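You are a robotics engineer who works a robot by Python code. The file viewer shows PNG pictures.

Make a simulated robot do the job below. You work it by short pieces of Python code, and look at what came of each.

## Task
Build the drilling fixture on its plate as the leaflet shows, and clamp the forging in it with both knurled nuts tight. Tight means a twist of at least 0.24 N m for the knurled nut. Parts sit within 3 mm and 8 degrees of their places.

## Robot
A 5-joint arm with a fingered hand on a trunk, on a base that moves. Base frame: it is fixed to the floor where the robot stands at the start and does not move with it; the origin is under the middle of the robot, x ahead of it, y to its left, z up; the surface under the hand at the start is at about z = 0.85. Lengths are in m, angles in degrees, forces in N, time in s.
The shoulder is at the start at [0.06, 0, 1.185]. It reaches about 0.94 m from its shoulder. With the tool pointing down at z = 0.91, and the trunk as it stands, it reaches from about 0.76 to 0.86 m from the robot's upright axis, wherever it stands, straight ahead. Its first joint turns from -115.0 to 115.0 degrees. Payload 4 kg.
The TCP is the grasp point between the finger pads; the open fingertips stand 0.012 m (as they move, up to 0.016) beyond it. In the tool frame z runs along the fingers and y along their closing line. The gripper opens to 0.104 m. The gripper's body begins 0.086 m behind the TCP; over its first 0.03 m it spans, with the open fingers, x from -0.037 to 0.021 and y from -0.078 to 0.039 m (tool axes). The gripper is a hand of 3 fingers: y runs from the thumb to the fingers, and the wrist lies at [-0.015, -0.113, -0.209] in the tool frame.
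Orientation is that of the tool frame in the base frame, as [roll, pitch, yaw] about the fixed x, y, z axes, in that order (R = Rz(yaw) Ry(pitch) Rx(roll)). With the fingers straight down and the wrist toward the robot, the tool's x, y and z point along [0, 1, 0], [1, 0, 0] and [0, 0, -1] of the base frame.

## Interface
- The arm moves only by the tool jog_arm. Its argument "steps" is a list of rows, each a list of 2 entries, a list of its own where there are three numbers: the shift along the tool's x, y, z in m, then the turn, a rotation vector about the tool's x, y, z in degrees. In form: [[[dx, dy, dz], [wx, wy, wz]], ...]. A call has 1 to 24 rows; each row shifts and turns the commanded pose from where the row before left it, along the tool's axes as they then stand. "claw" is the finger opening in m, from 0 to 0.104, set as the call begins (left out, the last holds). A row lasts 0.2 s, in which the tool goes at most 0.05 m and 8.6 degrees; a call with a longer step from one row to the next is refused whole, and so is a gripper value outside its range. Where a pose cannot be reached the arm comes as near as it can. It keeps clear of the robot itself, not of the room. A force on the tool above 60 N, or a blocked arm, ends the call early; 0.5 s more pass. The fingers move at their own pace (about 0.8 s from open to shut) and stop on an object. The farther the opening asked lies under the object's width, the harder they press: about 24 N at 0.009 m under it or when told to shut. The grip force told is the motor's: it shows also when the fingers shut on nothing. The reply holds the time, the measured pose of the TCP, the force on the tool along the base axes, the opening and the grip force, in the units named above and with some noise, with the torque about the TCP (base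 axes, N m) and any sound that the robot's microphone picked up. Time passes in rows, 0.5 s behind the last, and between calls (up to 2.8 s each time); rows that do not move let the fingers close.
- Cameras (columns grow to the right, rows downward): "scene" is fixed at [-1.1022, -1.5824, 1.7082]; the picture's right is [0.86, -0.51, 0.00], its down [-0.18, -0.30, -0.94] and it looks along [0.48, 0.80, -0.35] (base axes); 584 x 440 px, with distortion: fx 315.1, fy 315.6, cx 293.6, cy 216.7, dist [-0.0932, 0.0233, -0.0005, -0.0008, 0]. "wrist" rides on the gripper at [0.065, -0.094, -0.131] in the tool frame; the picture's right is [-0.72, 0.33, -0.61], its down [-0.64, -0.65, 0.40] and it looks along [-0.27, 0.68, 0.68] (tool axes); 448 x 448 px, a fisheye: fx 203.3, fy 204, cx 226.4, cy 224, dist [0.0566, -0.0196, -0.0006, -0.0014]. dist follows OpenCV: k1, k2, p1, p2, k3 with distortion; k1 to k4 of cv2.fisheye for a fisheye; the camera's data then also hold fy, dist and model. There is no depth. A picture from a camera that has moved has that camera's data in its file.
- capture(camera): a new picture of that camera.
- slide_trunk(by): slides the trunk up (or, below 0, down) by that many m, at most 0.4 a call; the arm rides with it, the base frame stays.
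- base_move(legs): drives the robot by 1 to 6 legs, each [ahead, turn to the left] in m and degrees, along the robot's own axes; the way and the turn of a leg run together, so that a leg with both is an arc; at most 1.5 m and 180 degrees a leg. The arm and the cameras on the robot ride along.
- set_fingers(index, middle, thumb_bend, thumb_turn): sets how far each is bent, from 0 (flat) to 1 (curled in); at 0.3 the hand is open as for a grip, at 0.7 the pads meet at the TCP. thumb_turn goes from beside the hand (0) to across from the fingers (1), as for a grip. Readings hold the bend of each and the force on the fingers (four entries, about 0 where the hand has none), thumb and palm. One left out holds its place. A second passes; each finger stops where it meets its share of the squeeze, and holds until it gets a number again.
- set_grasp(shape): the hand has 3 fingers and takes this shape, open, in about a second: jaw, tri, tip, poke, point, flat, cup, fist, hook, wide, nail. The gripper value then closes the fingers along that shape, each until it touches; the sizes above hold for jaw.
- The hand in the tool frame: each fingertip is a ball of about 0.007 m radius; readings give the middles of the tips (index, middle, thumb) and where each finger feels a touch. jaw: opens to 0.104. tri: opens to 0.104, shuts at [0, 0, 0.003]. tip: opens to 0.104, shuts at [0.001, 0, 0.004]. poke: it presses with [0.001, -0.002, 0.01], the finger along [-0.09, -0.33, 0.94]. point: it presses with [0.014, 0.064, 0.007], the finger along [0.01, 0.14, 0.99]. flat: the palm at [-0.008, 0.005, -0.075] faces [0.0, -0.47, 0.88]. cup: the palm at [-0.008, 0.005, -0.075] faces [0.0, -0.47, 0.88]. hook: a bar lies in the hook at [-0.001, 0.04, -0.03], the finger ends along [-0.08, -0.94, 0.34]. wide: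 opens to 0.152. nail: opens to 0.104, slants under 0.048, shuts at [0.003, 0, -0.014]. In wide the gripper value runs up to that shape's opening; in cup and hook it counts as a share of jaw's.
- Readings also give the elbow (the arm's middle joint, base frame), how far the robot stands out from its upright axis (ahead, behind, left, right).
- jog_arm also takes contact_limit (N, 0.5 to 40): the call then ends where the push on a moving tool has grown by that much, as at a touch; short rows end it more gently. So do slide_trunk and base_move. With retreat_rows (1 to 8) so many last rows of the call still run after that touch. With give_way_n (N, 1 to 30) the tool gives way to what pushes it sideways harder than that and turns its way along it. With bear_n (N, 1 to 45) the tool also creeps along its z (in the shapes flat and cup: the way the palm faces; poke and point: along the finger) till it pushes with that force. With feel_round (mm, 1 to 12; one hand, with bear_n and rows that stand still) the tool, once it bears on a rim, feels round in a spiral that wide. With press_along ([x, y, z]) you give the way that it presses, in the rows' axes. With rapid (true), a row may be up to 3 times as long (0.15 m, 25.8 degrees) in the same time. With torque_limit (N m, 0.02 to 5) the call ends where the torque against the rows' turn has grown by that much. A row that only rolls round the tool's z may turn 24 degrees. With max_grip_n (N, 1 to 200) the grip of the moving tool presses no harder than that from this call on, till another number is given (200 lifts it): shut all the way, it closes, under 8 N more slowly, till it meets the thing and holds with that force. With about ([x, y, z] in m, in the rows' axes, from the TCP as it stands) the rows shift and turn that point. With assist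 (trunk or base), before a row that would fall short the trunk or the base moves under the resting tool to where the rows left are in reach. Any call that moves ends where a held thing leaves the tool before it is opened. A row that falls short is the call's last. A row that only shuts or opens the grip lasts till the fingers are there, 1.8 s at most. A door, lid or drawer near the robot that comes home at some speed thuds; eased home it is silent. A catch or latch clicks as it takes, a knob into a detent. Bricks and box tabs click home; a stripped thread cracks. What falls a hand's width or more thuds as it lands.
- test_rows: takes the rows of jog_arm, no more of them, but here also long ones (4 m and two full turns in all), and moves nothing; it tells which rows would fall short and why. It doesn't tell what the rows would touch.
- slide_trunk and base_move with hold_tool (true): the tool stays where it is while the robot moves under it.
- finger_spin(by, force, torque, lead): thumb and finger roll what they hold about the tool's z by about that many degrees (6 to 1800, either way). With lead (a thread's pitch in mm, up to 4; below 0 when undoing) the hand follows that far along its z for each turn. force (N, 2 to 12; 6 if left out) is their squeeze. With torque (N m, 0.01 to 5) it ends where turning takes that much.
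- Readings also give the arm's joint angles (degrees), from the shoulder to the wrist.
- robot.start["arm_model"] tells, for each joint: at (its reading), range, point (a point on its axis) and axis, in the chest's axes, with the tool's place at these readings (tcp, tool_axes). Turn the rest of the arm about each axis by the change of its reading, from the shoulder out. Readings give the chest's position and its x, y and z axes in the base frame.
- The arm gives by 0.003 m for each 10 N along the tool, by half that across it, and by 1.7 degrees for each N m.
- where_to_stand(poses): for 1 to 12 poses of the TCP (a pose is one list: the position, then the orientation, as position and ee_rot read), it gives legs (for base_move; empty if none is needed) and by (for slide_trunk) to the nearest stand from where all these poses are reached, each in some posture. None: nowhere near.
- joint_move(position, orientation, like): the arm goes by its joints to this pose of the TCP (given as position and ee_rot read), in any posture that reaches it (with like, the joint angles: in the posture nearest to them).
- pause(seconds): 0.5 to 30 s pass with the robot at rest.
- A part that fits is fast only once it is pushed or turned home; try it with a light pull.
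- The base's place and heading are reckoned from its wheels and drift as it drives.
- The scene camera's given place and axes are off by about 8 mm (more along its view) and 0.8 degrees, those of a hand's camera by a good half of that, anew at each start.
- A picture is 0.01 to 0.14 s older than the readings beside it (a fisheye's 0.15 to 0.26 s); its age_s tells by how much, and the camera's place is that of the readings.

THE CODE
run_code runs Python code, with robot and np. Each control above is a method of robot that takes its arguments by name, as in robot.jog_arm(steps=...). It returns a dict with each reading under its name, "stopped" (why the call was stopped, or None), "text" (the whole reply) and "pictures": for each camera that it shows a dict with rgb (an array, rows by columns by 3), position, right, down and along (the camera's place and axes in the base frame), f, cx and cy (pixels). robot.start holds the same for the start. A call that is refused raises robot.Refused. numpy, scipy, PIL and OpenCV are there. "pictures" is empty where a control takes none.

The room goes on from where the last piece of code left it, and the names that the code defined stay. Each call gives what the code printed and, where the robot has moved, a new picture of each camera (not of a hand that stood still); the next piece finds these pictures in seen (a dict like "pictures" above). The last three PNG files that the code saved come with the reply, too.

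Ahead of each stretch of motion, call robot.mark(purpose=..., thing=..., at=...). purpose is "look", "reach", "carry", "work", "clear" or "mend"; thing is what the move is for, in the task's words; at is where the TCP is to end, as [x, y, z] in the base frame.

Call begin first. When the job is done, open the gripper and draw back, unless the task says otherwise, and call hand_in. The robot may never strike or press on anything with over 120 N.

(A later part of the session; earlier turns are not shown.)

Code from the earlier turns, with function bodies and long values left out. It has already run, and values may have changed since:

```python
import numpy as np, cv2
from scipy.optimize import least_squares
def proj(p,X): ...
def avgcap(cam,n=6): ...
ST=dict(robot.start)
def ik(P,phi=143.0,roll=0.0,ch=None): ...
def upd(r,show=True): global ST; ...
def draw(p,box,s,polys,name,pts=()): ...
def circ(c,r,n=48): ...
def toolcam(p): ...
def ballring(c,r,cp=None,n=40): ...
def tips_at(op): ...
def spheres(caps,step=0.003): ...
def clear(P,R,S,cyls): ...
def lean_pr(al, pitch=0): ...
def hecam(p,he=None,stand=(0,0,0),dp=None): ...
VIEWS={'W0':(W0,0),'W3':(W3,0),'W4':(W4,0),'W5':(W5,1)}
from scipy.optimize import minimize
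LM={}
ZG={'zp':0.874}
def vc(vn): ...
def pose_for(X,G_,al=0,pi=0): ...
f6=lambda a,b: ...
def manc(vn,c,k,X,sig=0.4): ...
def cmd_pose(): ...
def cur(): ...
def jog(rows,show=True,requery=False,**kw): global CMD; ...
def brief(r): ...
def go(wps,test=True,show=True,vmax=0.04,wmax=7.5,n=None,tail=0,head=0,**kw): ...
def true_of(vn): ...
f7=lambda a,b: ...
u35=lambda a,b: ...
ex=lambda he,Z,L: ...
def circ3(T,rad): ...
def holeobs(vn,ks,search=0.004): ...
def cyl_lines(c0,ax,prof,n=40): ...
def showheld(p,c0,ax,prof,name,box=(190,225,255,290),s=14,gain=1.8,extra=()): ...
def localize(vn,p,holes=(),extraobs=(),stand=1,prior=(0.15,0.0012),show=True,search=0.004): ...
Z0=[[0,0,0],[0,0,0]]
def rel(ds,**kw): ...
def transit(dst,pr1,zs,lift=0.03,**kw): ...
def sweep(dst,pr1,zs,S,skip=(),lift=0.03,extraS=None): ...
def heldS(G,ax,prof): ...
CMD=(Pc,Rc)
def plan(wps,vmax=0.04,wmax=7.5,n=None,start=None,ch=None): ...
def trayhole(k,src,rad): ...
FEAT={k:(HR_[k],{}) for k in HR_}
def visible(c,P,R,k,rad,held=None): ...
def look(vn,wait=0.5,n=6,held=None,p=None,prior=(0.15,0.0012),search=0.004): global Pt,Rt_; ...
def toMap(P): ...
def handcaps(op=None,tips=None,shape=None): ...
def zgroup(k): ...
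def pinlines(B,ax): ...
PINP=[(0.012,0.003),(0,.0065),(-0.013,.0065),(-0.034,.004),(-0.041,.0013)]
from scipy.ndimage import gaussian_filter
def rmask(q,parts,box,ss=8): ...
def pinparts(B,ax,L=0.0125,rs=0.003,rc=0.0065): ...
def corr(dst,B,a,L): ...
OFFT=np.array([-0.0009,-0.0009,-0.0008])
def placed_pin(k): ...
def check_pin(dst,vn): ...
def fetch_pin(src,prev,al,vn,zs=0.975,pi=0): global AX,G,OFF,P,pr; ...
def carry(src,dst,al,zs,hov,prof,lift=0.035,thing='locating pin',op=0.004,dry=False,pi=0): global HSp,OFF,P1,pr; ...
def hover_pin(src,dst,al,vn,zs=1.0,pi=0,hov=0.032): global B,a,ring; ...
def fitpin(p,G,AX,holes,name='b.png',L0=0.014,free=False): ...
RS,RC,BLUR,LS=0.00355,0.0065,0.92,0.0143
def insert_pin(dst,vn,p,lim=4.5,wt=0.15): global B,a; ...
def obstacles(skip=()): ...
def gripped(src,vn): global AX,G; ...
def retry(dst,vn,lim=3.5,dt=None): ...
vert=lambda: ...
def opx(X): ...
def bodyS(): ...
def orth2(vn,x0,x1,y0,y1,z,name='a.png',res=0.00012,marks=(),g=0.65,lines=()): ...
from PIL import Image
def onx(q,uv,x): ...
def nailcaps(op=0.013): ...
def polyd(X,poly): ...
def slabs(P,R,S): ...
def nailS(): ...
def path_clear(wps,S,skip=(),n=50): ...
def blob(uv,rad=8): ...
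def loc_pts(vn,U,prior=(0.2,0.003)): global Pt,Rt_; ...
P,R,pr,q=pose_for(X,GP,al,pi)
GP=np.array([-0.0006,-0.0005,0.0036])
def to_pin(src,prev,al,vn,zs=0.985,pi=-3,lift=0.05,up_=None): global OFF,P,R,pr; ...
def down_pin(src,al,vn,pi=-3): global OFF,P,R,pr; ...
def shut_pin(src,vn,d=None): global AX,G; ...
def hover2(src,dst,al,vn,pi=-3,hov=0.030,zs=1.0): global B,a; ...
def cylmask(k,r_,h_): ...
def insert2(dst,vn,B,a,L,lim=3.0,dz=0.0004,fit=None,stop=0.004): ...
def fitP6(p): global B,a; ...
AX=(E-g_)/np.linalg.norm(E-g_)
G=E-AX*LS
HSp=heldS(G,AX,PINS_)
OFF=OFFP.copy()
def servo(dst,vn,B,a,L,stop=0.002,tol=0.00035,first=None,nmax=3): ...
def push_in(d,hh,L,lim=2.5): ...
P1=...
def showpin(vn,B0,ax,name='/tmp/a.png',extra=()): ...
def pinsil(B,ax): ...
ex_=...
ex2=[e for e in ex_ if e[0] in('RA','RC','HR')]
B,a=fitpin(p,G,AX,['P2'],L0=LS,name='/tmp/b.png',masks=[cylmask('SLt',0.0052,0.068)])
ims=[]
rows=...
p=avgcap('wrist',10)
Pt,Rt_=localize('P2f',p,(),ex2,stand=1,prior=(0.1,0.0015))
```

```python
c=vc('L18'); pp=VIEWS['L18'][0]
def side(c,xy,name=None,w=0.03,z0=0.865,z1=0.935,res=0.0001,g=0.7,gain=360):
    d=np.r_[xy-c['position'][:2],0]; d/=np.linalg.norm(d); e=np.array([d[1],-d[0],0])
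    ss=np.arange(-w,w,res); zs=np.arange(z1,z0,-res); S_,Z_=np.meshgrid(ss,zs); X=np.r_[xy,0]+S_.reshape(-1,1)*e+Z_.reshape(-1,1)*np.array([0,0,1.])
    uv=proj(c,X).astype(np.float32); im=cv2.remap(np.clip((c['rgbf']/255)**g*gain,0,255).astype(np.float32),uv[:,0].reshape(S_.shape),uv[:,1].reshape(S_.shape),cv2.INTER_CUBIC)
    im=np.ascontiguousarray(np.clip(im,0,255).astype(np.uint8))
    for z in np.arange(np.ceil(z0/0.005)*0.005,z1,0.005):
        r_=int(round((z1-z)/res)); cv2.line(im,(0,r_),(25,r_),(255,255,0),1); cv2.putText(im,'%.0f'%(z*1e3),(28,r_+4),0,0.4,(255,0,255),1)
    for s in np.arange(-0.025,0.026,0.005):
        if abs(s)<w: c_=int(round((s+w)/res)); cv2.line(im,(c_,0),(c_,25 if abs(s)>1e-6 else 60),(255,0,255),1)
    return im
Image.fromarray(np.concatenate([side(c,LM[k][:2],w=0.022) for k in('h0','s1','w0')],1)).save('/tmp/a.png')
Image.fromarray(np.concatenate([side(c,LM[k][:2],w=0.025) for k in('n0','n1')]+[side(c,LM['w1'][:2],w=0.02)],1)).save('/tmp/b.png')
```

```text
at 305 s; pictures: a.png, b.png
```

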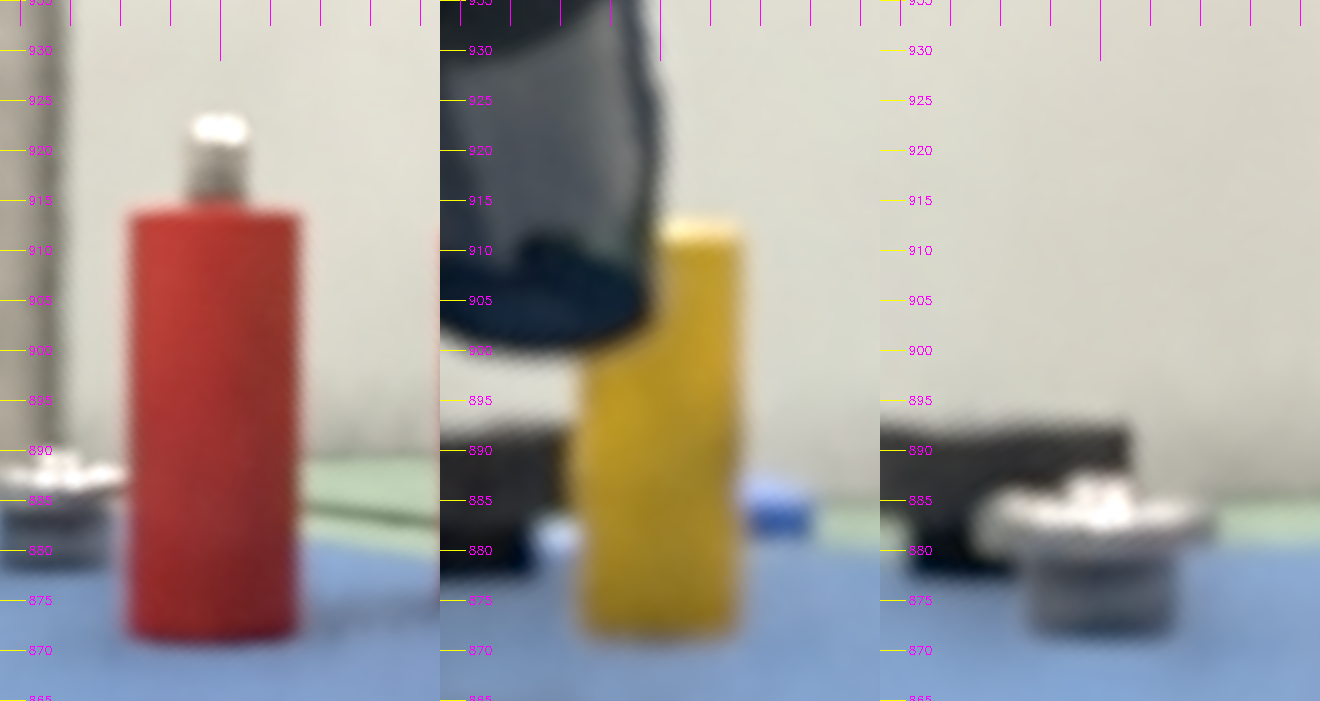

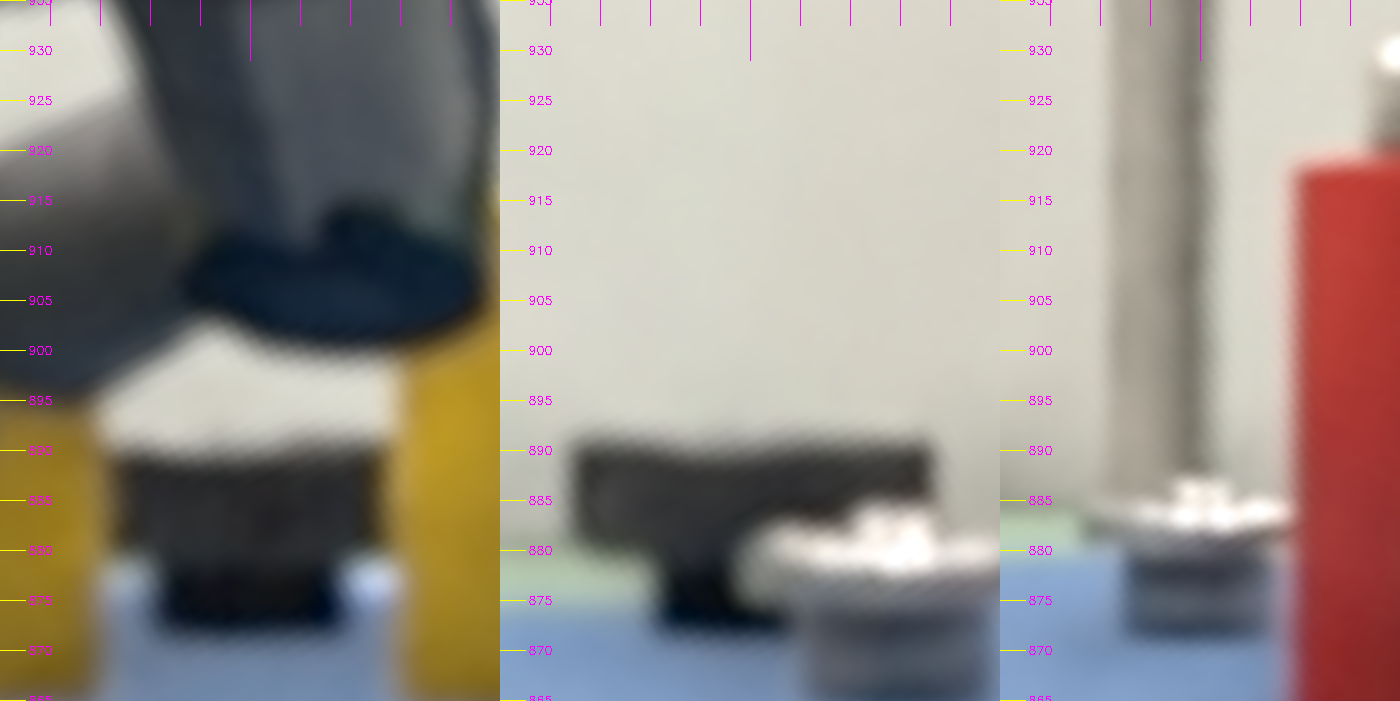

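```python
placed_pin('P2')
GV=np.array([-0.0026,0.001,0.0036]); HH=0.032
def jawS(op): return spheres(handcaps(op,shape='jaw'))
SJ=jawS(0.026); SJ0=jawS(0.013); f=lambda c:(round(c[0]*1e3,1),c[1])
for dst,srck in(('HL','h0'),('HR','h1')):
    for al in(-30,-25,-20,-15,-10,-5,0,5,10):
        P1,R1,pr,q=pose_for(LM[dst]+[0,0,HH],GV,al,0); P2_,R2,_,q2_=pose_for(np.r_[LM[srck][:2],ZG['zt']+HH],GV,al,0)
        print(dst,al,'open',f(min(clear(P1+[0,0,z],R1,SJ,obstacles()) for z in(0,.01,.02,.03,.04))),'shut',f(min(clear(P1+[0,0,z],R1,SJ0,obstacles()) for z in(0,.01,.02,.03,.04))),'tray',f(clear(P2_,R2,SJ,obstacles([srck]+(['h0'] if srck=='h1' else [])))),ik(P2_,*pr)[2])
```

```text
HL -30 open (np.float64(11.2), 'SLt') shut (np.float64(7.7), 'SLt') tray (np.float64(22.2), 'h1') True
HL -25 open (np.float64(9.5), 'SLt') shut (np.float64(6.2), 'SLt') tray (np.float64(24.0), 'h1') True
HL -20 open (np.float64(7.7), 'SLt') shut (np.float64(4.7), 'SLt') tray (np.float64(26.0), 'h1') True
HL -15 open (np.float64(6.0), 'SLt') shut (np.float64(3.3), 'SLt') tray (np.float64(27.7), 'h1') True
HL -10 open (np.float64(4.4), 'SLt') shut (np.float64(2.1), 'SLt') tray (np.float64(25.2), 'h1') True
HL -5 open (np.float64(3.0), 'SLt') shut (np.float64(1.2), 'SLt') tray (np.float64(22.6), 'h1') True
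HL 0 open (np.float64(1.5), 'SLt') shut (np.float64(0.4), 'SLt') tray (np.float64(19.9), 'h1') True
HL 5 open (np.float64(-0.3), 'SLt') shut (np.float64(-0.2), 'SLt') tray (np.float64(17.2), 'h1') True
HL 10 open (np.float64(-1.9), 'SLt') shut (np.float64(-1.0), 'SLt') tray (np.float64(14.8), 'h1') True
HR -30 open (np.float64(14.7), 'SRt') shut (np.float64(13.3), 'SRt') tray (np.float64(29.8), 'w1') True
HR -25 open (np.float64(12.7), 'SRt') shut (np.float64(11.9), 'SRt') tray (np.float64(29.2), 'w1') True
HR -20 open (np.float64(10.5), 'SRt') shut (np.float64(10.5), 'SRt') tray (np.float64(29.0), 'w1') True
HR -15 open (np.float64(8.2), 'SRt') shut (np.float64(9.2), 'SRt') tray (np.float64(29.2), 'w1') True
HR -10 open (np.float64(5.9), 'SRt') shut (np.float64(7.0), 'SRt') tray (np.float64(30.1), 'w1') True
HR -5 open (np.float64(3.3), 'SRt') shut (np.float64(3.1), 'SRt') tray (np.float64(30.9), 'w1') True
HR 0 open (np.float64(-0.5), 'SRt') shut (np.float64(-1.7), 'SRt') tray (np.float64(32.0), 'w1') True
HR 5 open (np.float64(-5.4), 'SRt') shut (np.float64(-6.6), 'SRt') tray (np.float64(33.3), 'w1') True
HR 10 open (np.float64(-9.9), 'SRt') shut (np.float64(-11.7), 'SRt') tray (np.float64(34.9), 'w1') True
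at 305 s; pictures: none, as the robot has not moved
```

```python
ST_=spheres(handcaps(0.026,shape='tip')); ST0=spheres(handcaps(0.014,shape='tip'))
for dst,srck in(('HL','h0'),('HR','h1')):
    for al in(-25,-20,-15,-10,-5,0,5):
        P1,R1,pr,q=pose_for(LM[dst]+[0,0,HH],GP,al,-3); P2_,R2,_,q2_=pose_for(np.r_[LM[srck][:2],ZG['zt']+HH],GP,al,-3)
        print(dst,al,'open',f(min(clear(P1+[0,0,z],R1,ST_,obstacles()) for z in(0,.01,.02,.03,.04))),'shut',f(min(clear(P1+[0,0,z],R1,ST0,obstacles()) for z in(0,.01,.02,.03,.04))),'tray',f(clear(P2_,R2,ST_,obstacles([srck]+(['h0'] if srck=='h1' else [])))),ik(P2_,*pr)[2],'peg',f(clear(P1,R1,ST0,{'peg':(*LM[dst][:2],0.003,ZG['zp']+0.051)})))
```

```text
HL -25 open (np.float64(9.5), 'SLt') shut (np.float64(6.5), 'SLt') tray (np.float64(22.7), 'h1') True peg (np.float64(2.4), 'peg')
HL -20 open (np.float64(8.0), 'SLt') shut (np.float64(5.4), 'SLt') tray (np.float64(24.5), 'h1') True peg (np.float64(2.5), 'peg')
HL -15 open (np.float64(6.8), 'SLt') shut (np.float64(4.4), 'SLt') tray (np.float64(25.6), 'h1') True peg (np.float64(2.4), 'peg')
HL -10 open (np.float64(5.5), 'SLt') shut (np.float64(3.6), 'SLt') tray (np.float64(23.5), 'h1') True peg (np.float64(2.4), 'peg')
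HL -5 open (np.float64(4.4), 'SLt') shut (np.float64(2.9), 'SLt') tray (np.float64(21.3), 'h1') True peg (np.float64(2.6), 'peg')
HL 0 open (np.float64(3.3), 'SLt') shut (np.float64(2.4), 'SLt') tray (np.float64(18.8), 'h1') True peg (np.float64(3.1), 'peg')
HL 5 open (np.float64(1.8), 'SLt') shut (np.float64(1.9), 'SLt') tray (np.float64(15.8), 'h1') True peg (np.float64(3.5), 'peg')
HR -25 open (np.float64(21.4), 'SRt') shut (np.float64(20.8), 'SRt') tray (np.float64(31.2), 'w1') True peg (np.float64(2.4), 'peg')
HR -20 open (np.float64(17.4), 'SRt') shut (np.float64(17.4), 'SRt') tray (np.float64(31.5), 'w1') True peg (np.float64(2.5), 'peg')
HR -15 open (np.float64(12.8), 'SRt') shut (np.float64(12.8), 'SRt') tray (np.float64(32.1), 'w1') True peg (np.float64(2.4), 'peg')
HR -10 open (np.float64(8.1), 'SRt') shut (np.float64(8.1), 'SRt') tray (np.float64(33.2), 'w1') True peg (np.float64(2.4), 'peg')
HR -5 open (np.float64(3.5), 'SRt') shut (np.float64(3.5), 'SRt') tray (np.float64(34.6), 'w1') True peg (np.float64(2.6), 'peg')
HR 0 open (np.float64(-0.9), 'SRt') shut (np.float64(-0.9), 'SRt') tray (np.float64(36.2), 'w1') True peg (np.float64(3.1), 'peg')
HR 5 open (np.float64(-3.5), 'SRt') shut (np.float64(-3.5), 'SRt') tray (np.float64(37.8), 'w1') True peg (np.float64(3.5), 'peg')
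at 305 s; pictures: none, as the robot has not moved
```

```python
HH=0.034; POSTP=[(0,.0086),(0.041,.0086),(0.041,.003),(0.0505,.0025)]
def showcyl(vn,B0,prof,ax=(0,0,1.),name='/tmp/a.png',extra=(),half=42,g=0.7,gain=360):
    c=vc(vn); q2=dict(c); q2['rgb']=np.clip((c['rgbf']/255)**g*gain,0,255).astype(np.uint8); ax=np.array(ax); uv=proj(c,B0+ax*prof[-1][0]/2)[0].astype(int)
    draw(q2,(uv[0]-half,uv[1]-half,uv[0]+half,uv[1]+half),round(460/half),[(L,(0,255,255)) for L in cyl_lines(B0,ax,prof)]+list(extra),name)
def to_cyl(src,prev,al,vn,h,op,prof,thing,prevthing,op0,zs=0.995,pi=-3,lift=0.05,above=0.016,g=None):
    global OFF,P,pr,R
    g=GP if g is None else g
    OFF=OFFT.copy(); P,R,pr,q=pose_for(np.r_[LM[src][:2],ZG['zt']+h],g,al,pi); pre=P+[0,0,above]
    s=sweep(pre,pr,zs,spheres(handcaps(op0)),[prev,src],lift=lift); print('sweep',s,q.round(0)); assert s[0]>1.5
    robot.mark(purpose='clear',thing=prevthing,at=(Pt+[0,0,0.05]).tolist())
    rel([[0,0,0],[0,0,0.001],[0,0,0.008],[0,0,0.016]],claw=op0,show=False)
    robot.mark(purpose='reach',thing=thing,at=P.tolist())
    transit(pre,pr,zs,lift=lift-0.025,show=False,claw=op)
    FEAT.pop(src,None); look(vn,n=10); print('err',((pre-Pt)*1e3).round(1)); showcyl(vn,np.r_[LM[src][:2],ZG['zt']],prof)
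OFFT=np.array([-0.0013,-0.0007,-0.0003])
print(sweep(pose_for(np.r_[LM['h0'][:2],ZG['zt']+HH+0.016],GP,-18,-3)[0],lean_pr(-18,-3),0.995,spheres(handcaps(0.028)),['P2','h0'],lift=0.05))
to_cyl('h0','P2',-18,'h0a',HH,0.028,POSTP,'heel post','locating pin',0.018)
```

```text
(np.float64(7.9), 'SLt', 0)
sweep (np.float64(9.6), 'SLt', 0) [ 92.  52.   0. 131.   0. -47. -27.]
h0a res {'s0': 0.24, 's1': 0.1, 'w0': 0.23, 'tr1': 0.25, 'tr2': 0.07, 'tq0': 0.04, 'tq1': 0.11, 'tq2': 0.12, 'tq3': 0.19, 'tr0': 0.07, 'tq4': 0.09, 'tq5': 0.19} [ 0.03 -0.14 -0.02] [-0.8  0.3  0.5]
true [ 0.1955 -0.626   0.9245] OFF [-2.2  1.  -0.5] F [-0.2, -0.3, 0.4]
err [ 0.9 -1.7  0.2]
at 311 s; pictures: scene, wrist, a.png
```

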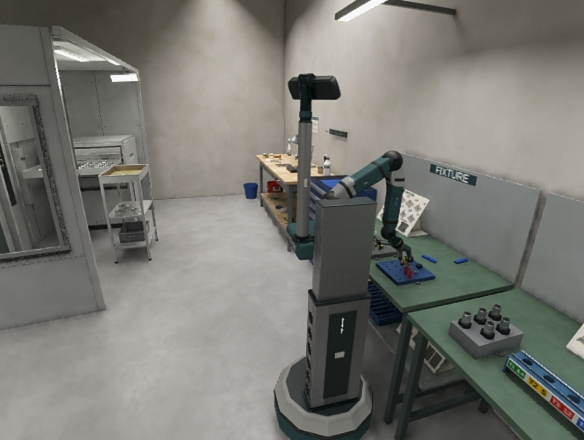

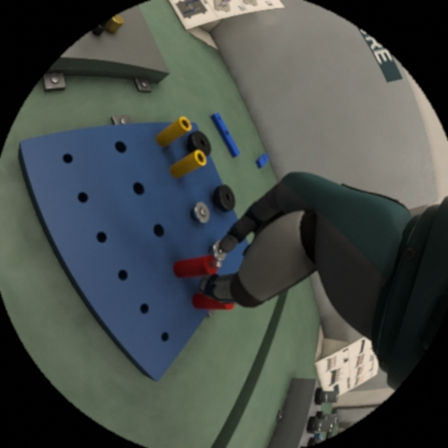

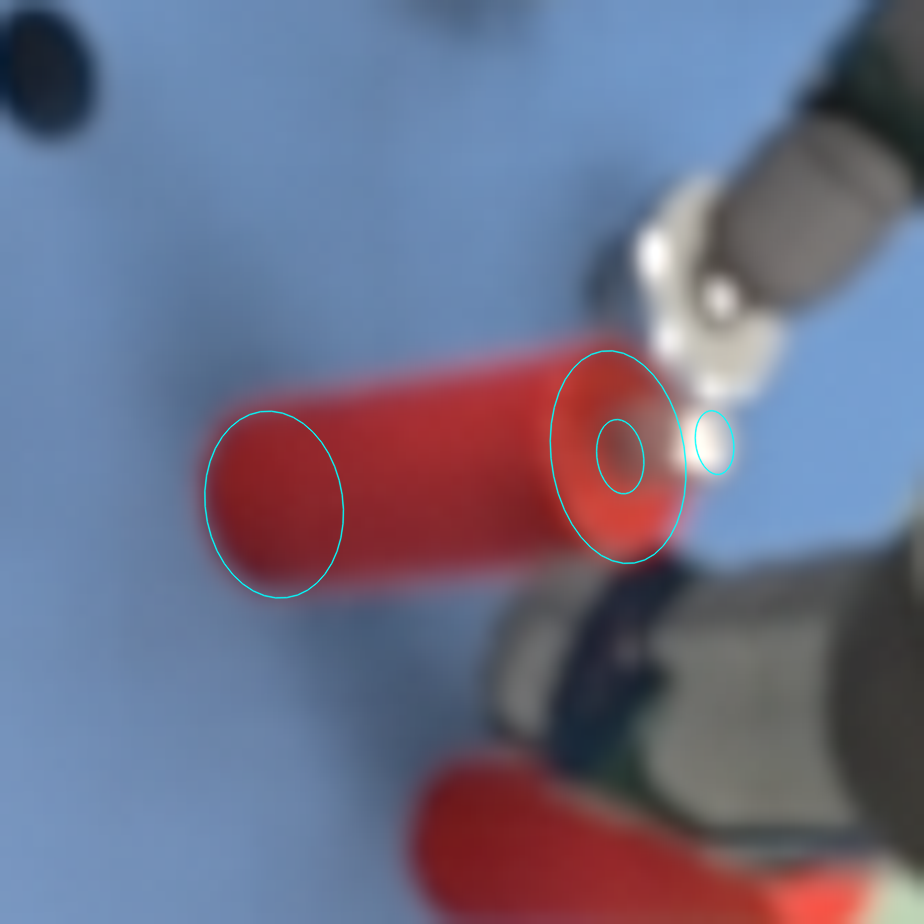

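```python
def fitcyl(p,G,AX,r_,H,chan=(1,-1,0),masks=(),name='/tmp/b.png',mode='shift',piv=None,freeR=False,extra=None):
    """silhouette of a coloured cylinder: base centre G, down axis AX, in the tool frame"""
    q=hecam(toolcam(p)); uv=proj(q,np.array([G,G-AX*H])); box=(int(uv[:,0].min())-18,int(uv[:,1].min())-18,int(uv[:,0].max())+18,int(uv[:,1].max())+18)
    I=p['rgbf'][box[1]:box[3],box[0]:box[2]]; I=(I@np.array(chan,float))/(I.sum(2)+30)*200
    S=spheres(handcaps(tips=ST['fingertips'])[:10],0.003); hand=rmask(q,[ballring(s[:3],s[3]+0.0012,q['position'],16) for s in S],box)
    def parts(B,a,r_,H): return [np.concatenate(cyl_lines(B,a,[(0,r_-0.0005),(-0.0005,r_),(-H+0.0005,r_),(-H,r_-0.0005)],32))]
    m0=rmask(q,parts(G,AX,r_,H),box); reg=(cv2.dilate((m0>.3).astype(np.uint8),np.ones((7,7),np.uint8))>0)&(gaussian_filter(hand,0.8)<0.1)
    for mk in masks: reg&=gaussian_filter(rmask(q,mk,box),0.8)<0.1
    yy,xx=np.mgrid[:I.shape[0],:I.shape[1]]; xx=(xx-xx.mean())/15; yy=(yy-yy.mean())/15
    e1=np.cross([0,1,0],AX); e1/=np.linalg.norm(e1); e2=np.cross(AX,e1)
    def pose(x):
        d=(e1*x[0]+e2*x[1])*1e-3
        if mode=='shift': return G+d,AX
        T=G-AX*piv+((e1*x[2]+e2*x[3])*1e-3 if mode=='free' else 0); a=G+d-T; a/=np.linalg.norm(a); return T+a*piv,a
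    def res(x,full=False):
        B,a=pose(x); m=gaussian_filter(rmask(q,parts(B,a,r_+(x[-2]*1e-3 if freeR else 0),H+(x[-1]*1e-3 if freeR else 0)),box),1.1)
        A=np.stack([m*b for b in(1,xx,yy)]+[(1-m)*b for b in(1,xx,yy)],-1); co=np.linalg.lstsq(A[reg],I[reg],rcond=None)[0]
        return (A@co) if full else (A[reg]@co-I[reg])
    x=np.zeros((4 if mode=='free' else 2)+(2 if freeR else 0))
    for st in(0.8,0.3): x=minimize(lambda x:np.sum(np.sqrt(res(x)**2+9)),x,method='Nelder-Mead',options=dict(initial_simplex=np.r_[[x],x+np.eye(len(x))*st],xatol=0.02,fatol=0.05,maxiter=400)).x
    M=res(x,True); print('cyl fit',x.round(2),'rms',np.sqrt(np.mean(res(x)**2)).round(2))
    Image.fromarray(np.clip(np.c_[I*1.5+80,np.where(reg,M*1.5+80,I*.5+20),128+3*(M-I)*reg],0,255).astype(np.uint8)).resize((3*I.shape[1]*6,I.shape[0]*6),Image.BICUBIC).save(name)
    return pose(x)
def wmask(xy,r_,z0,z1): return [np.concatenate([(circ(np.r_[xy[:2],z],r_)-Pt)@Rt_ for z in(z0,z1)])]
p=VIEWS['h0a'][0]; G=Rt_.T@(np.r_[LM['h0'][:2],ZG['zt']]-Pt); AX=Rt_.T@[0,0,-1]
mk=[wmask(LM['h0'],0.0042,0.9125,0.924),wmask(LM['h1'],0.011,0.87,0.915)]
B,a=fitcyl(p,G,AX,0.009,0.041,masks=mk,freeR=True); print((Pt+Rt_@B)-LM['h0'])
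B,a=fitcyl(p,G,AX,0.009,0.041,masks=mk); print((Pt+Rt_@B)-LM['h0'])
```

```text
cyl fit [ 0.84 -0.12 -0.84  1.25] rms 4.24
[-0.0002  0.0008 -0.0491]
cyl fit [-0.23  0.46] rms 8.02
[ 0.0005 -0.0002 -0.0491]
at 311 s; pictures: b.png
```

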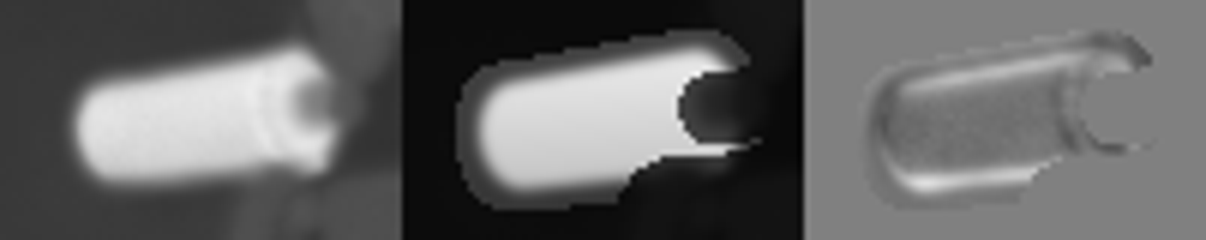

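```python
LM['h0'][:2]+=[0.0004,0.00035]
def down_cyl(src,al,vn,h,prof,pi=-3,g=None,wt=0.3):
    global OFF,P,R,pr
    g=GP if g is None else g
    P,R,pr,q=pose_for(np.r_[LM[src][:2],ZG['zt']+h],g,al,pi); OFF=wt*(Pt-CMD[0])+(1-wt)*(OFFT+np.array([0.00002,-0.00004,0])*al)
    go([np.r_[P,pr]],vmax=0.006,show=False)
    look(vn,n=10); e=Rt_.T@(np.r_[LM[src][:2],ZG['zt']+h]-Pt); print('grip point',(e*1e3).round(1)); showcyl(vn,np.r_[LM[src][:2],ZG['zt']],prof); return e-g
def shut_cyl(src,vn,h,prof,n=10,d=None):
    global G,AX
    if d is not None: rel([Rt_@d*.6,Rt_@d*.4],show=False)
    jog([Z0]*3,claw=0.0,max_grip_n=n)
    look(vn,wait=0,n=8); G=Rt_.T@(np.r_[LM[src][:2],ZG['zt']]-Pt); AX=Rt_.T@[0,0,-1]; print(G,AX,'grip point',(G-AX*h)*1e3); showcyl(vn,np.r_[LM[src][:2],ZG['zt']],prof,name='/tmp/b.png')
e=down_cyl('h0',-18,'h0b',HH,POSTP)
if abs(e[0])<0.0009 and abs(e[1])<0.0012: shut_cyl('h0','h0c',HH,POSTP)
```

```text
h0b res {'s0': 0.34, 's1': 0.28, 'w0': 0.18, 'tr1': 0.12, 'tr2': 0.25, 'tq0': 0.03, 'tq1': 0.07, 'tq2': 0.2, 'tq3': 0.25, 'tr0': 0.09, 'tq4': 0.01, 'tq5': 0.23} [ 0.01 -0.13 -0.1 ] [-1.  -1.7 -1.5]
true [ 0.1965 -0.6281  0.9081] OFF [-2.1 -0.4 -1. ] F [-0.3, 0.5, 0.0]
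grip point [-0.1 -0.1  2.8]
clock: 314.7 | position: [0.198, -0.6269, 0.9097] | ft_force: [-0.1, -0.2, -0.4] | mean force: [-0.05, 0.11, -0.11] | torque: [0.01, 0.02, 0.01] | grip_width: 0.0146 | finger_force: 9.9 | bend: [0.64, 0.99, 0.65, 1.0] | finger forces: [7.9, 0.0, 0.0, 0.0, 7.9, 0.0] | fingertips: [[0.0015, 0.0138, 0.0036], [-0.0092, -0.0027, -0.056], [0.0, -0.0127, 0.0031]] | touch: [[0.0014, 0.0107, 0.0024], -, [0.0008, -0.0075, 0.0036]] | rot [176.8, 18.0, 92.5] | cmd [ 0.1986 -0.6277  0.9091]
h0c res {'s0': 0.37, 's1': 0.23, 'w0': 0.23, 'tr1': 0.17, 'tr2': 0.2, 'tq0': 0.02, 'tq1': 0.07, 'tq2': 0.17, 'tq3': 0.24, 'tr0': 0.1, 'tq4': 0.06, 'tq5': 0.24} [ 0.01 -0.12 -0.09] [-1.  -1.6 -1.4]
true [ 0.1965 -0.6282  0.9082] OFF [-2.1 -0.5 -0.9] F [-0.1, -0.2, -0.4]
[ 0.0105 -0.0019  0.0351] [ 0.3084 -0.0514  0.9499] grip point [ 0.0108 -0.1036  2.8519]
at 315 s; pictures: scene, wrist, a.png, b.png
```

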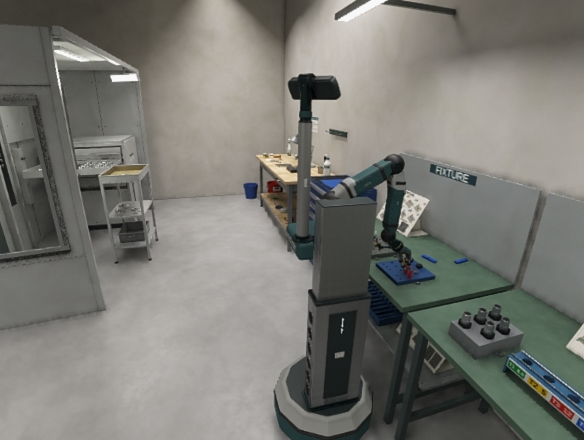

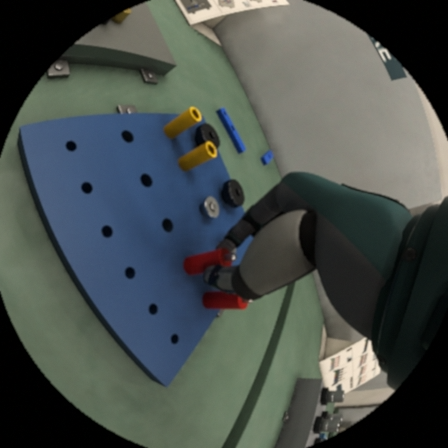

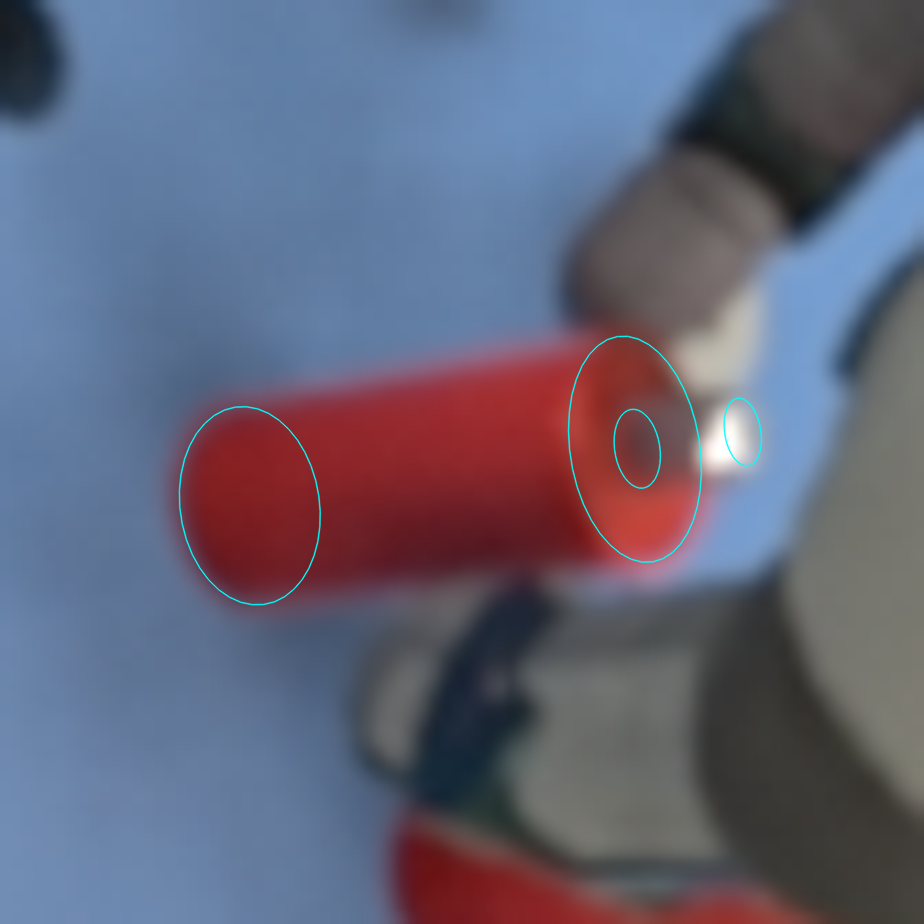

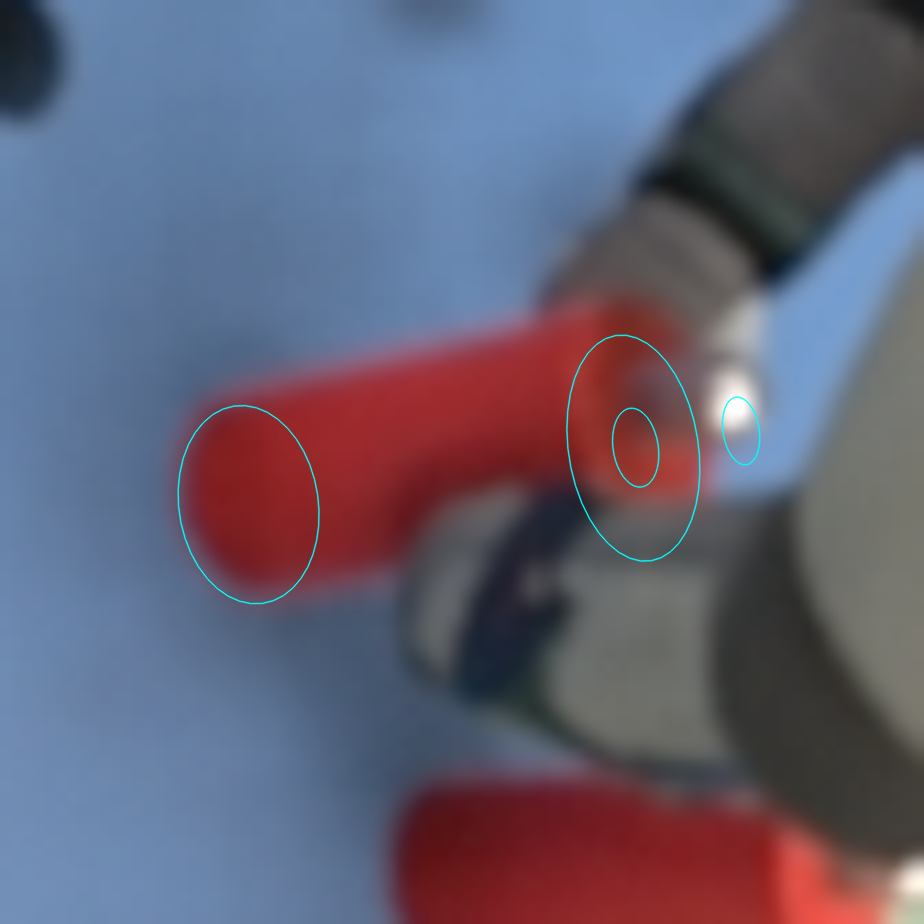

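```python
p=VIEWS['h0c'][0]; G0,AX0=G.copy(),AX.copy()
G=G0+[0,0.0009,0]; g_=G0-AX0*HH+[0,0.0021,0]; AX=(G-g_)/np.linalg.norm(G-g_)
showheld(p,G,-AX,POSTP,'/tmp/b.png',box=(172,220,256,304),s=11,gain=1.6)
POSTS=[(0.012,.0045),(0.006,.0045)]+[(-z,.009) for z in np.arange(0.006,0.037,0.006)]
def solve_lean(dst,al0,pi0=-3):
    return least_squares(lambda v:pose_for(LM[dst],G,*v)[1]@AX-[0,0,-1],[al0,pi0]).x
al,pi=solve_lean('HL',-18); print(al,pi)
carry('h0','HL',al,1.005,0.028,POSTS,pi=pi,thing='heel post',op=0.014,lift=0.04)
LM['th0']=np.r_[LM['h0'][:2],ZG['zt']]; FEAT['th0']=(0.0046,dict(sign=1,ch=(0.3,0.5,1)))
p=look('HLa',held=HSp,n=14); print(ST['finger forces'],ST['touch'],ST['grip_width'])
showheld(p,G,-AX,[(-0.014,0.0042)]+POSTP,'/tmp/a.png',box=(160,220,250,310),s=11,gain=1.6,extra=[((circ(LM['HL'],0.0044)-Pt)@Rt_,(255,0,0))]); corr('HL',G,AX,0.014)
```

```text
-17.993799816140402 -4.95850325720926
sweep (np.float64(12.0), 'SLt', 59)
clock: 318.9 | position: [0.3938, -0.2275, 0.9427] | ft_force: [0.0, -0.3, -0.7] | torque: [0.01, -0.03, 0.02] | grip_width: 0.0155 | finger_force: 10.2 | bend: [0.64, 1.0, 0.65, 1.0] | finger forces: [8.0, 0.0, 0.0, 0.1, 8.1, 0.1] | fingertips: [[0.0, 0.0137, 0.0041], [-0.0089, -0.0021, -0.0595], [0.0015, -0.013, 0.0019]] | touch: [[0.0008, 0.0108, 0.0021], -, [0.0017, -0.0086, 0.0009]] | rot [175.0, 17.9, 132.0] | cmd [ 0.3937 -0.2288  0.9414]
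HLa res {'RA': 0.01, 'RB': 0.03} [ 0.02 -0.02 -0.02] [-0.1  0.9 -1. ]
true [ 0.3939 -0.2283  0.9399] OFF [ 0.2  0.5 -1.5] F [0.6, 0.1, -0.7]
[7.7, 0.0, 0.0, 0.1, 7.6, 0.1] [[0.0008, 0.0105, 0.0026], None, [0.002, -0.0074, 0.0028]] 0.0147
end above plate 12.5 mm, shift [-0.4 -0.1]
at 319 s; pictures: scene, wrist, b.png, a.png
```

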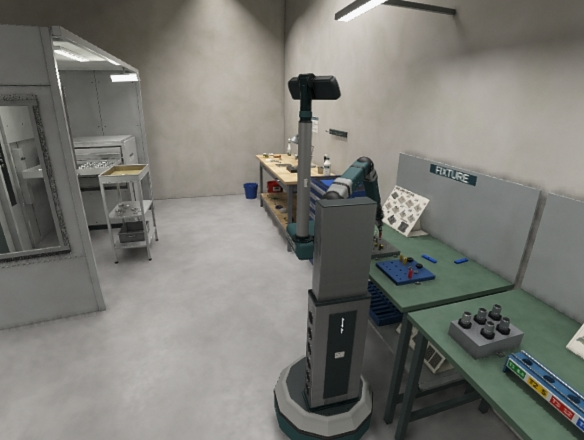

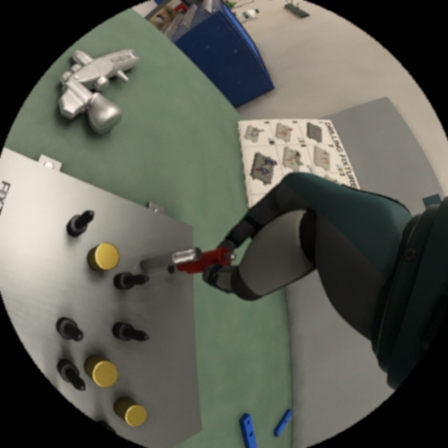

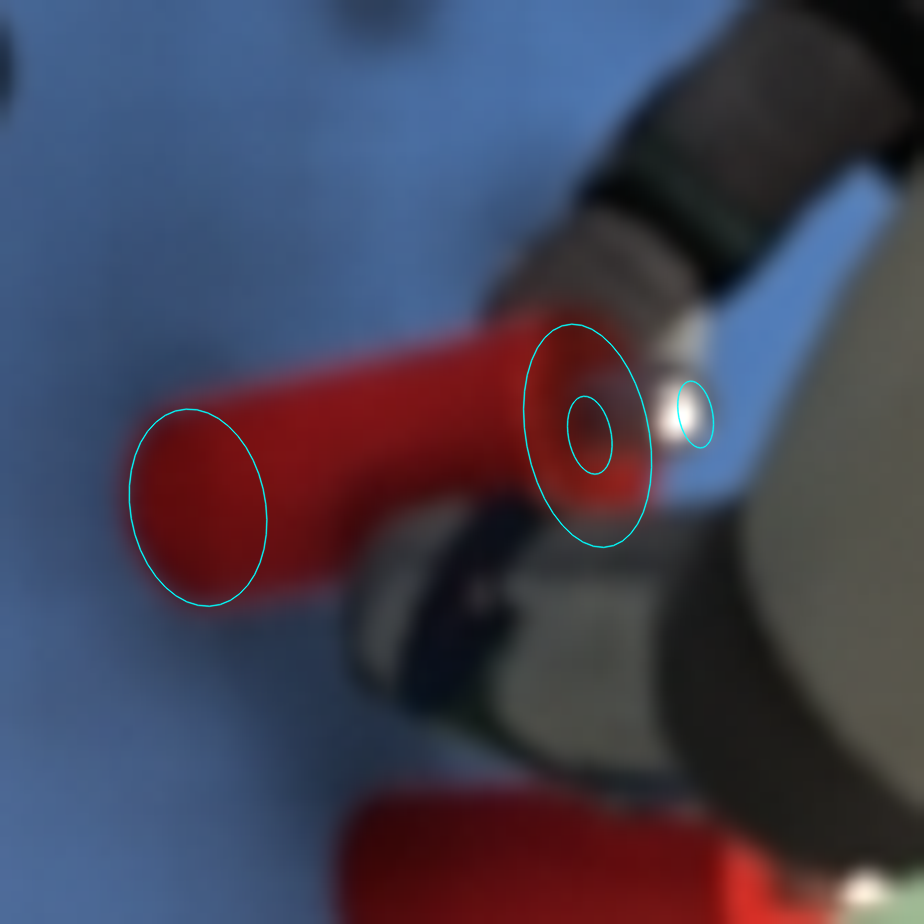

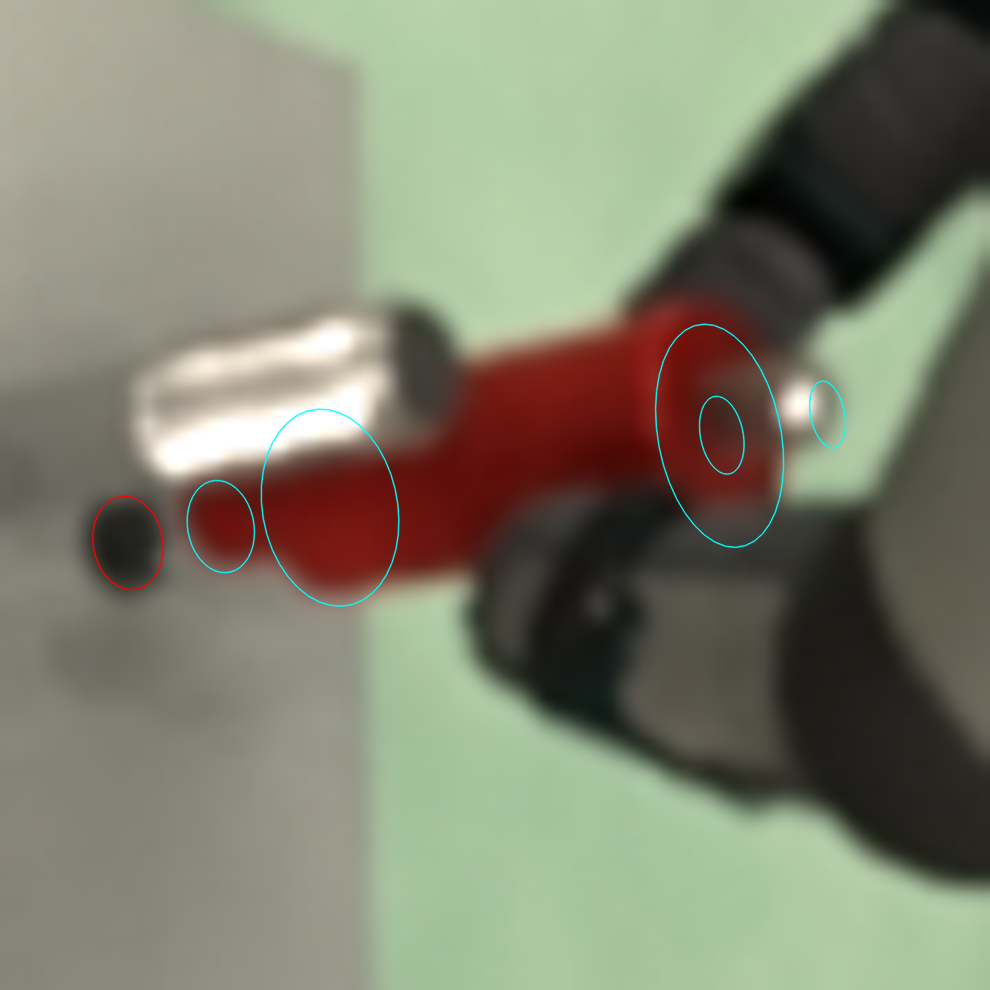

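```python
def fitpost(p,G,AX,tips,bgs,masks=(),rb=0.009,H=0.041,rs=0.0042,L=0.014,free=('end','top'),name='/tmp/b.png',shank=True,blur=1.2):
    q=hecam(toolcam(p)); uv=proj(q,np.array([G+AX*L,G-AX*H])); box=(int(uv[:,0].min())-16,int(uv[:,1].min())-17,int(uv[:,0].max())+16,int(uv[:,1].max())+17)
    ch=np.cross(*bgs); ch=ch/ch[0]; I=p['rgbf'][box[1]:box[3],box[0]:box[2]]@ch
    S=spheres(handcaps(tips=tips)[6:10],0.003); hand=rmask(q,[ballring(s[:3],s[3]+0.0012,q['position'],16) for s in S],box)
    def parts(B,a,rb,H,rs,L):
        P_=[np.concatenate(cyl_lines(B,a,[(0,rb-0.0003),(-0.0003,rb),(-H+0.0003,rb),(-H,rb-0.0003)],32))]
        if shank: P_.append(np.concatenate(cyl_lines(B,a,[(L,rs-0.0006),(L-0.001,rs),(0,rs)],24)))
        return P_
    m0=rmask(q,parts(G,AX,rb,H,rs,L),box); reg=(cv2.dilate((m0>.3).astype(np.uint8),np.ones((9,9),np.uint8))>0)&(gaussian_filter(hand,0.8)<0.1)
    for mk in list(masks)+[[np.concatenate(cyl_lines(G,AX,[(-H,0.0045),(-H-0.011,0.0045)]))]]: reg&=gaussian_filter(rmask(q,mk,box),0.8)<0.1
    yy,xx=np.mgrid[:I.shape[0],:I.shape[1]]; d=uv[1]-uv[0]; d/=np.linalg.norm(d); u_=((xx+box[0]-uv[0,0])*d[0]+(yy+box[1]-uv[0,1])*d[1])/30-0.7; v_=(-(xx+box[0]-uv[0,0])*d[1]+(yy+box[1]-uv[0,1])*d[0])/10
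    e1=np.cross([0,1,0],AX); e1/=np.linalg.norm(e1); e2=np.cross(AX,e1)
    idx={'end':[0,1],'top':[2,3],'rb':[4],'H':[5],'rs':[6],'L':[7]}; ii=sum((idx[k] for k in free),[])
    def pose(y):
        x=np.zeros(8); x[ii]=y; x*=1e-3; B=G+e1*x[0]+e2*x[1]; T=G-AX*H+e1*(x[2] if 'top' in free else x[0])+e2*(x[3] if 'top' in free else x[1]); a=(B-T)/np.linalg.norm(B-T)
        return B,a,rb+x[4],H+x[5],rs+x[6],L+x[7]
    def res(y,full=False):
        m=gaussian_filter(rmask(q,parts(*pose(y)),box),blur)
        A=np.stack([m*b for b in(1,u_,v_,u_*u_,v_*v_,u_*v_)]+[1-m],-1); co=np.linalg.lstsq(A[reg],I[reg],rcond=None)[0]
        return (A@co) if full else (A[reg]@co-I[reg])
    y=np.zeros(len(ii))
    for st in(0.8,0.3): y=minimize(lambda y:np.sum(np.sqrt(res(y)**2+9)),y,method='Nelder-Mead',options=dict(initial_simplex=np.r_[[y],y+np.eye(len(y))*st],xatol=0.02,fatol=0.05,maxiter=600)).x
    M=res(y,True); print('post fit',free,y.round(2),'rms',np.sqrt(np.mean(res(y)**2)).round(2)); sc=200/max(np.percentile(I[reg],98),1)
    Image.fromarray(np.clip(np.r_[I*sc+30,np.where(reg,M*sc+30,I*sc*.3),128+2*sc*(M-I)*reg],0,255).astype(np.uint8)).resize((I.shape[1]*7,3*I.shape[0]*7),Image.BICUBIC).save(name)
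    return pose(y)[:2]
col=lambda p,u,v:p['rgbf'][v-2:v+3,u-2:u+3].mean((0,1))
pb=VIEWS['h0b'][0]; Pb,Rb=true_of('h0b'); Gb=Rb.T@(np.r_[LM['h0'][:2],ZG['zt']]-Pb); Ab=Rb.T@[0,0,-1]
fitpost(pb,Gb,Ab,tips_at(0.028),[col(pb,180,245),np.array([1,.97,.95])],shank=False,free=('end','rb','H'),name='/tmp/a.png')
bg=[col(p,175,285),col(p,205,235)]; mk=[wmask(LM['SLt'],0.0056,ZG['zp'],0.9455)]
B,a=fitpost(p,G,AX,ST['fingertips'],bg,mk,free=('end','top','rs','L'),rb=0.0088); print(B,a,Rt_@a); corr('HL',B,a,0.014)
```

```text
post fit ('end', 'rb', 'H') [-0.37 -0.18  0.31 -1.64] rms 3.99
post fit ('end', 'top', 'rs', 'L') [0.89 0.84 1.07 0.89 0.31 0.22] rms 3.44
[ 0.0114 -0.0001  0.0349] [ 0.3037 -0.0878  0.9487] [-0.0008 -0.0076 -1.    ]
end above plate 12.5 mm, shift [-0.4 -1.3]
at 319 s; pictures: a.png, b.png
```

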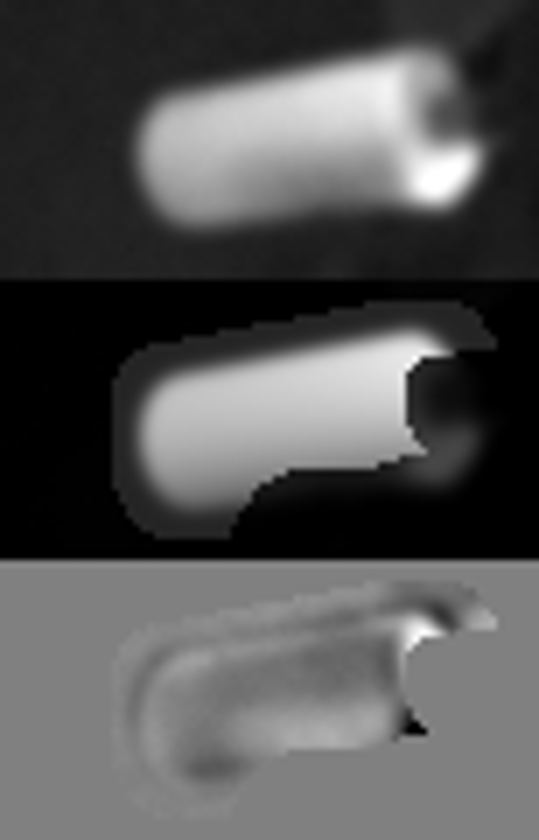

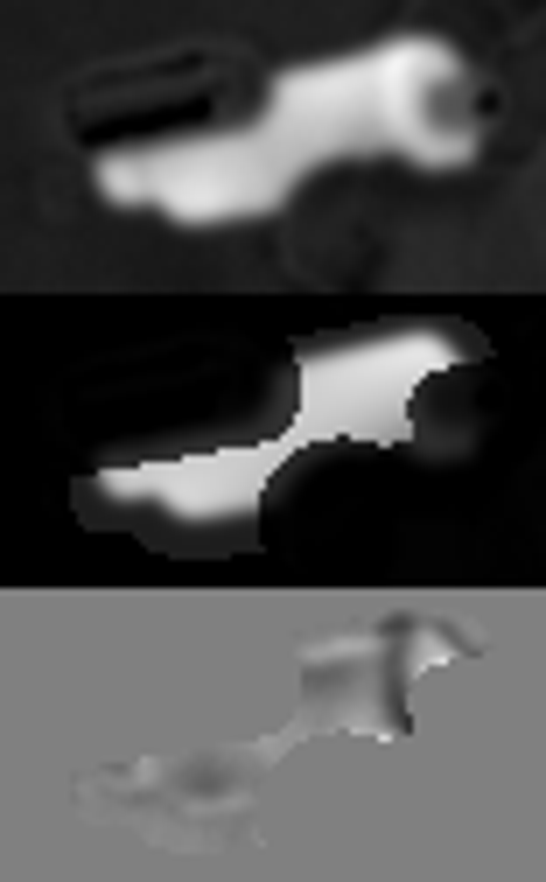

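```python
exH=[('HL',0.0048,{}),('RA',0.0102,FEAT['RA'][1]),('RB',0.0102,FEAT['RB'][1]),('RC',0.0102,FEAT['RC'][1])]
Pt,Rt_=localize('HLa',p,(),exH,stand=1,prior=(0.1,0.0015)); print(Pt,(Pt-CMD[0])*1e3)
B=B+np.array([0.0001,0.0001,0]); LP=0.0142; d,hh=corr('HL',B,a,LP)
ty=Rt_[:,1]*[1,1,0]; OFFx=np.array([-0.0007,0.0003,-0.0005]); off=Pt-CMD[0]
dd=d+ty*0.0004+0.7*(off-OFFx)*[1,1,0]; hh2=hh-0.7*(off-OFFx)[2]; print(dd*1e3,hh2)
def plunge(dd,hh,L,lim=3.0,over=0.003):
    w=hh-0.002; rows=[dd*.5+[0,0,-w*.35],dd*.4+[0,0,-w*.35],dd*.1+[0,0,-w*.3]]+[[0,0,-0.0011]]*5+[[0,0,-0.002]]; left=L+over-0.0055-0.0045; n=int(np.ceil(left/0.003))
    return rel(rows+[[0,0,-left/n]]*n+[[0,0,-0.0015]]*3,contact_limit=lim)
robot.mark(purpose='work',thing='heel post',at=P1.tolist())
plunge(dd,hh2,LP,lim=3.5)
upd(robot.pause(seconds=0.5),False); p=avgcap('wrist',10)
Pt,Rt_=localize('HLb',p,(),exH[1:3],stand=1,prior=(0.1,0.0015)); print(Pt,(Pt-CMD[0])*1e3,'shoulder above plate',(Pt+Rt_@B-LM['HL'])*1e3,ST['finger forces'],ST['touch'],ST['mean force'])
POSTP=[(0,.009),(0.041,.009),(0.041,.003),(0.049,.003)]; showcyl('HLb',LM['HL'],POSTP)
```

```text
HLa res {'HL': 0.25, 'RA': 0.22, 'RB': 0.22, 'RC': 0.23} [ 0.03 -0.05 -0.04] [-0.3  1.  -0.5]
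[ 0.3937 -0.2282  0.9404] [-0.0248  0.5498 -1.0022]
end above plate 12.7 mm, shift [-0.2 -1.5]
[ 0.5644 -1.04    0.    ] 0.01309084271847541
clock: 323.0 | position: [0.3944, -0.2297, 0.9134] | ft_force: [0.7, -0.3, 0.7] | torque: [0.01, 0.0, 0.0] | grip_width: 0.0148 | finger_force: 9.9 | bend: [0.65, 1.0, 0.65, 1.0] | finger forces: [8.9, 0.0, 0.0, 0.1, 7.8, 0.1] | fingertips: [[0.0, 0.0137, 0.0041], [-0.0089, -0.0021, -0.0595], [-0.0002, -0.0123, 0.0024]] | touch: [[0.0008, 0.0095, 0.0033], -, [0.0009, -0.0085, 0.0022]] | stopped in row 15: the force on the tool changed by as much as was asked; the commanded pose now lies on the row's line, as far along as the tool got | rot [174.9, 17.8, 131.8] | cmd [ 0.394  -0.2305  0.9145]
HLb res {'RA': 0.07, 'RB': 0.07} [-0.01 -0.    0.03] [ 0.1  1.4 -1.2]
[ 0.3942 -0.2298  0.9124] [ 0.1547  0.6528 -2.1373] shoulder above plate [ 0.712   0.0134 -1.0345] [9.2, 0.0, 0.1, 0.0, 7.7, 0.0] [[0.0009, 0.0097, 0.0028], None, [0.0012, -0.0075, 0.0014]] [0.5, 1.01, 0.99]
at 324 s; pictures: scene, wrist, a.png
```

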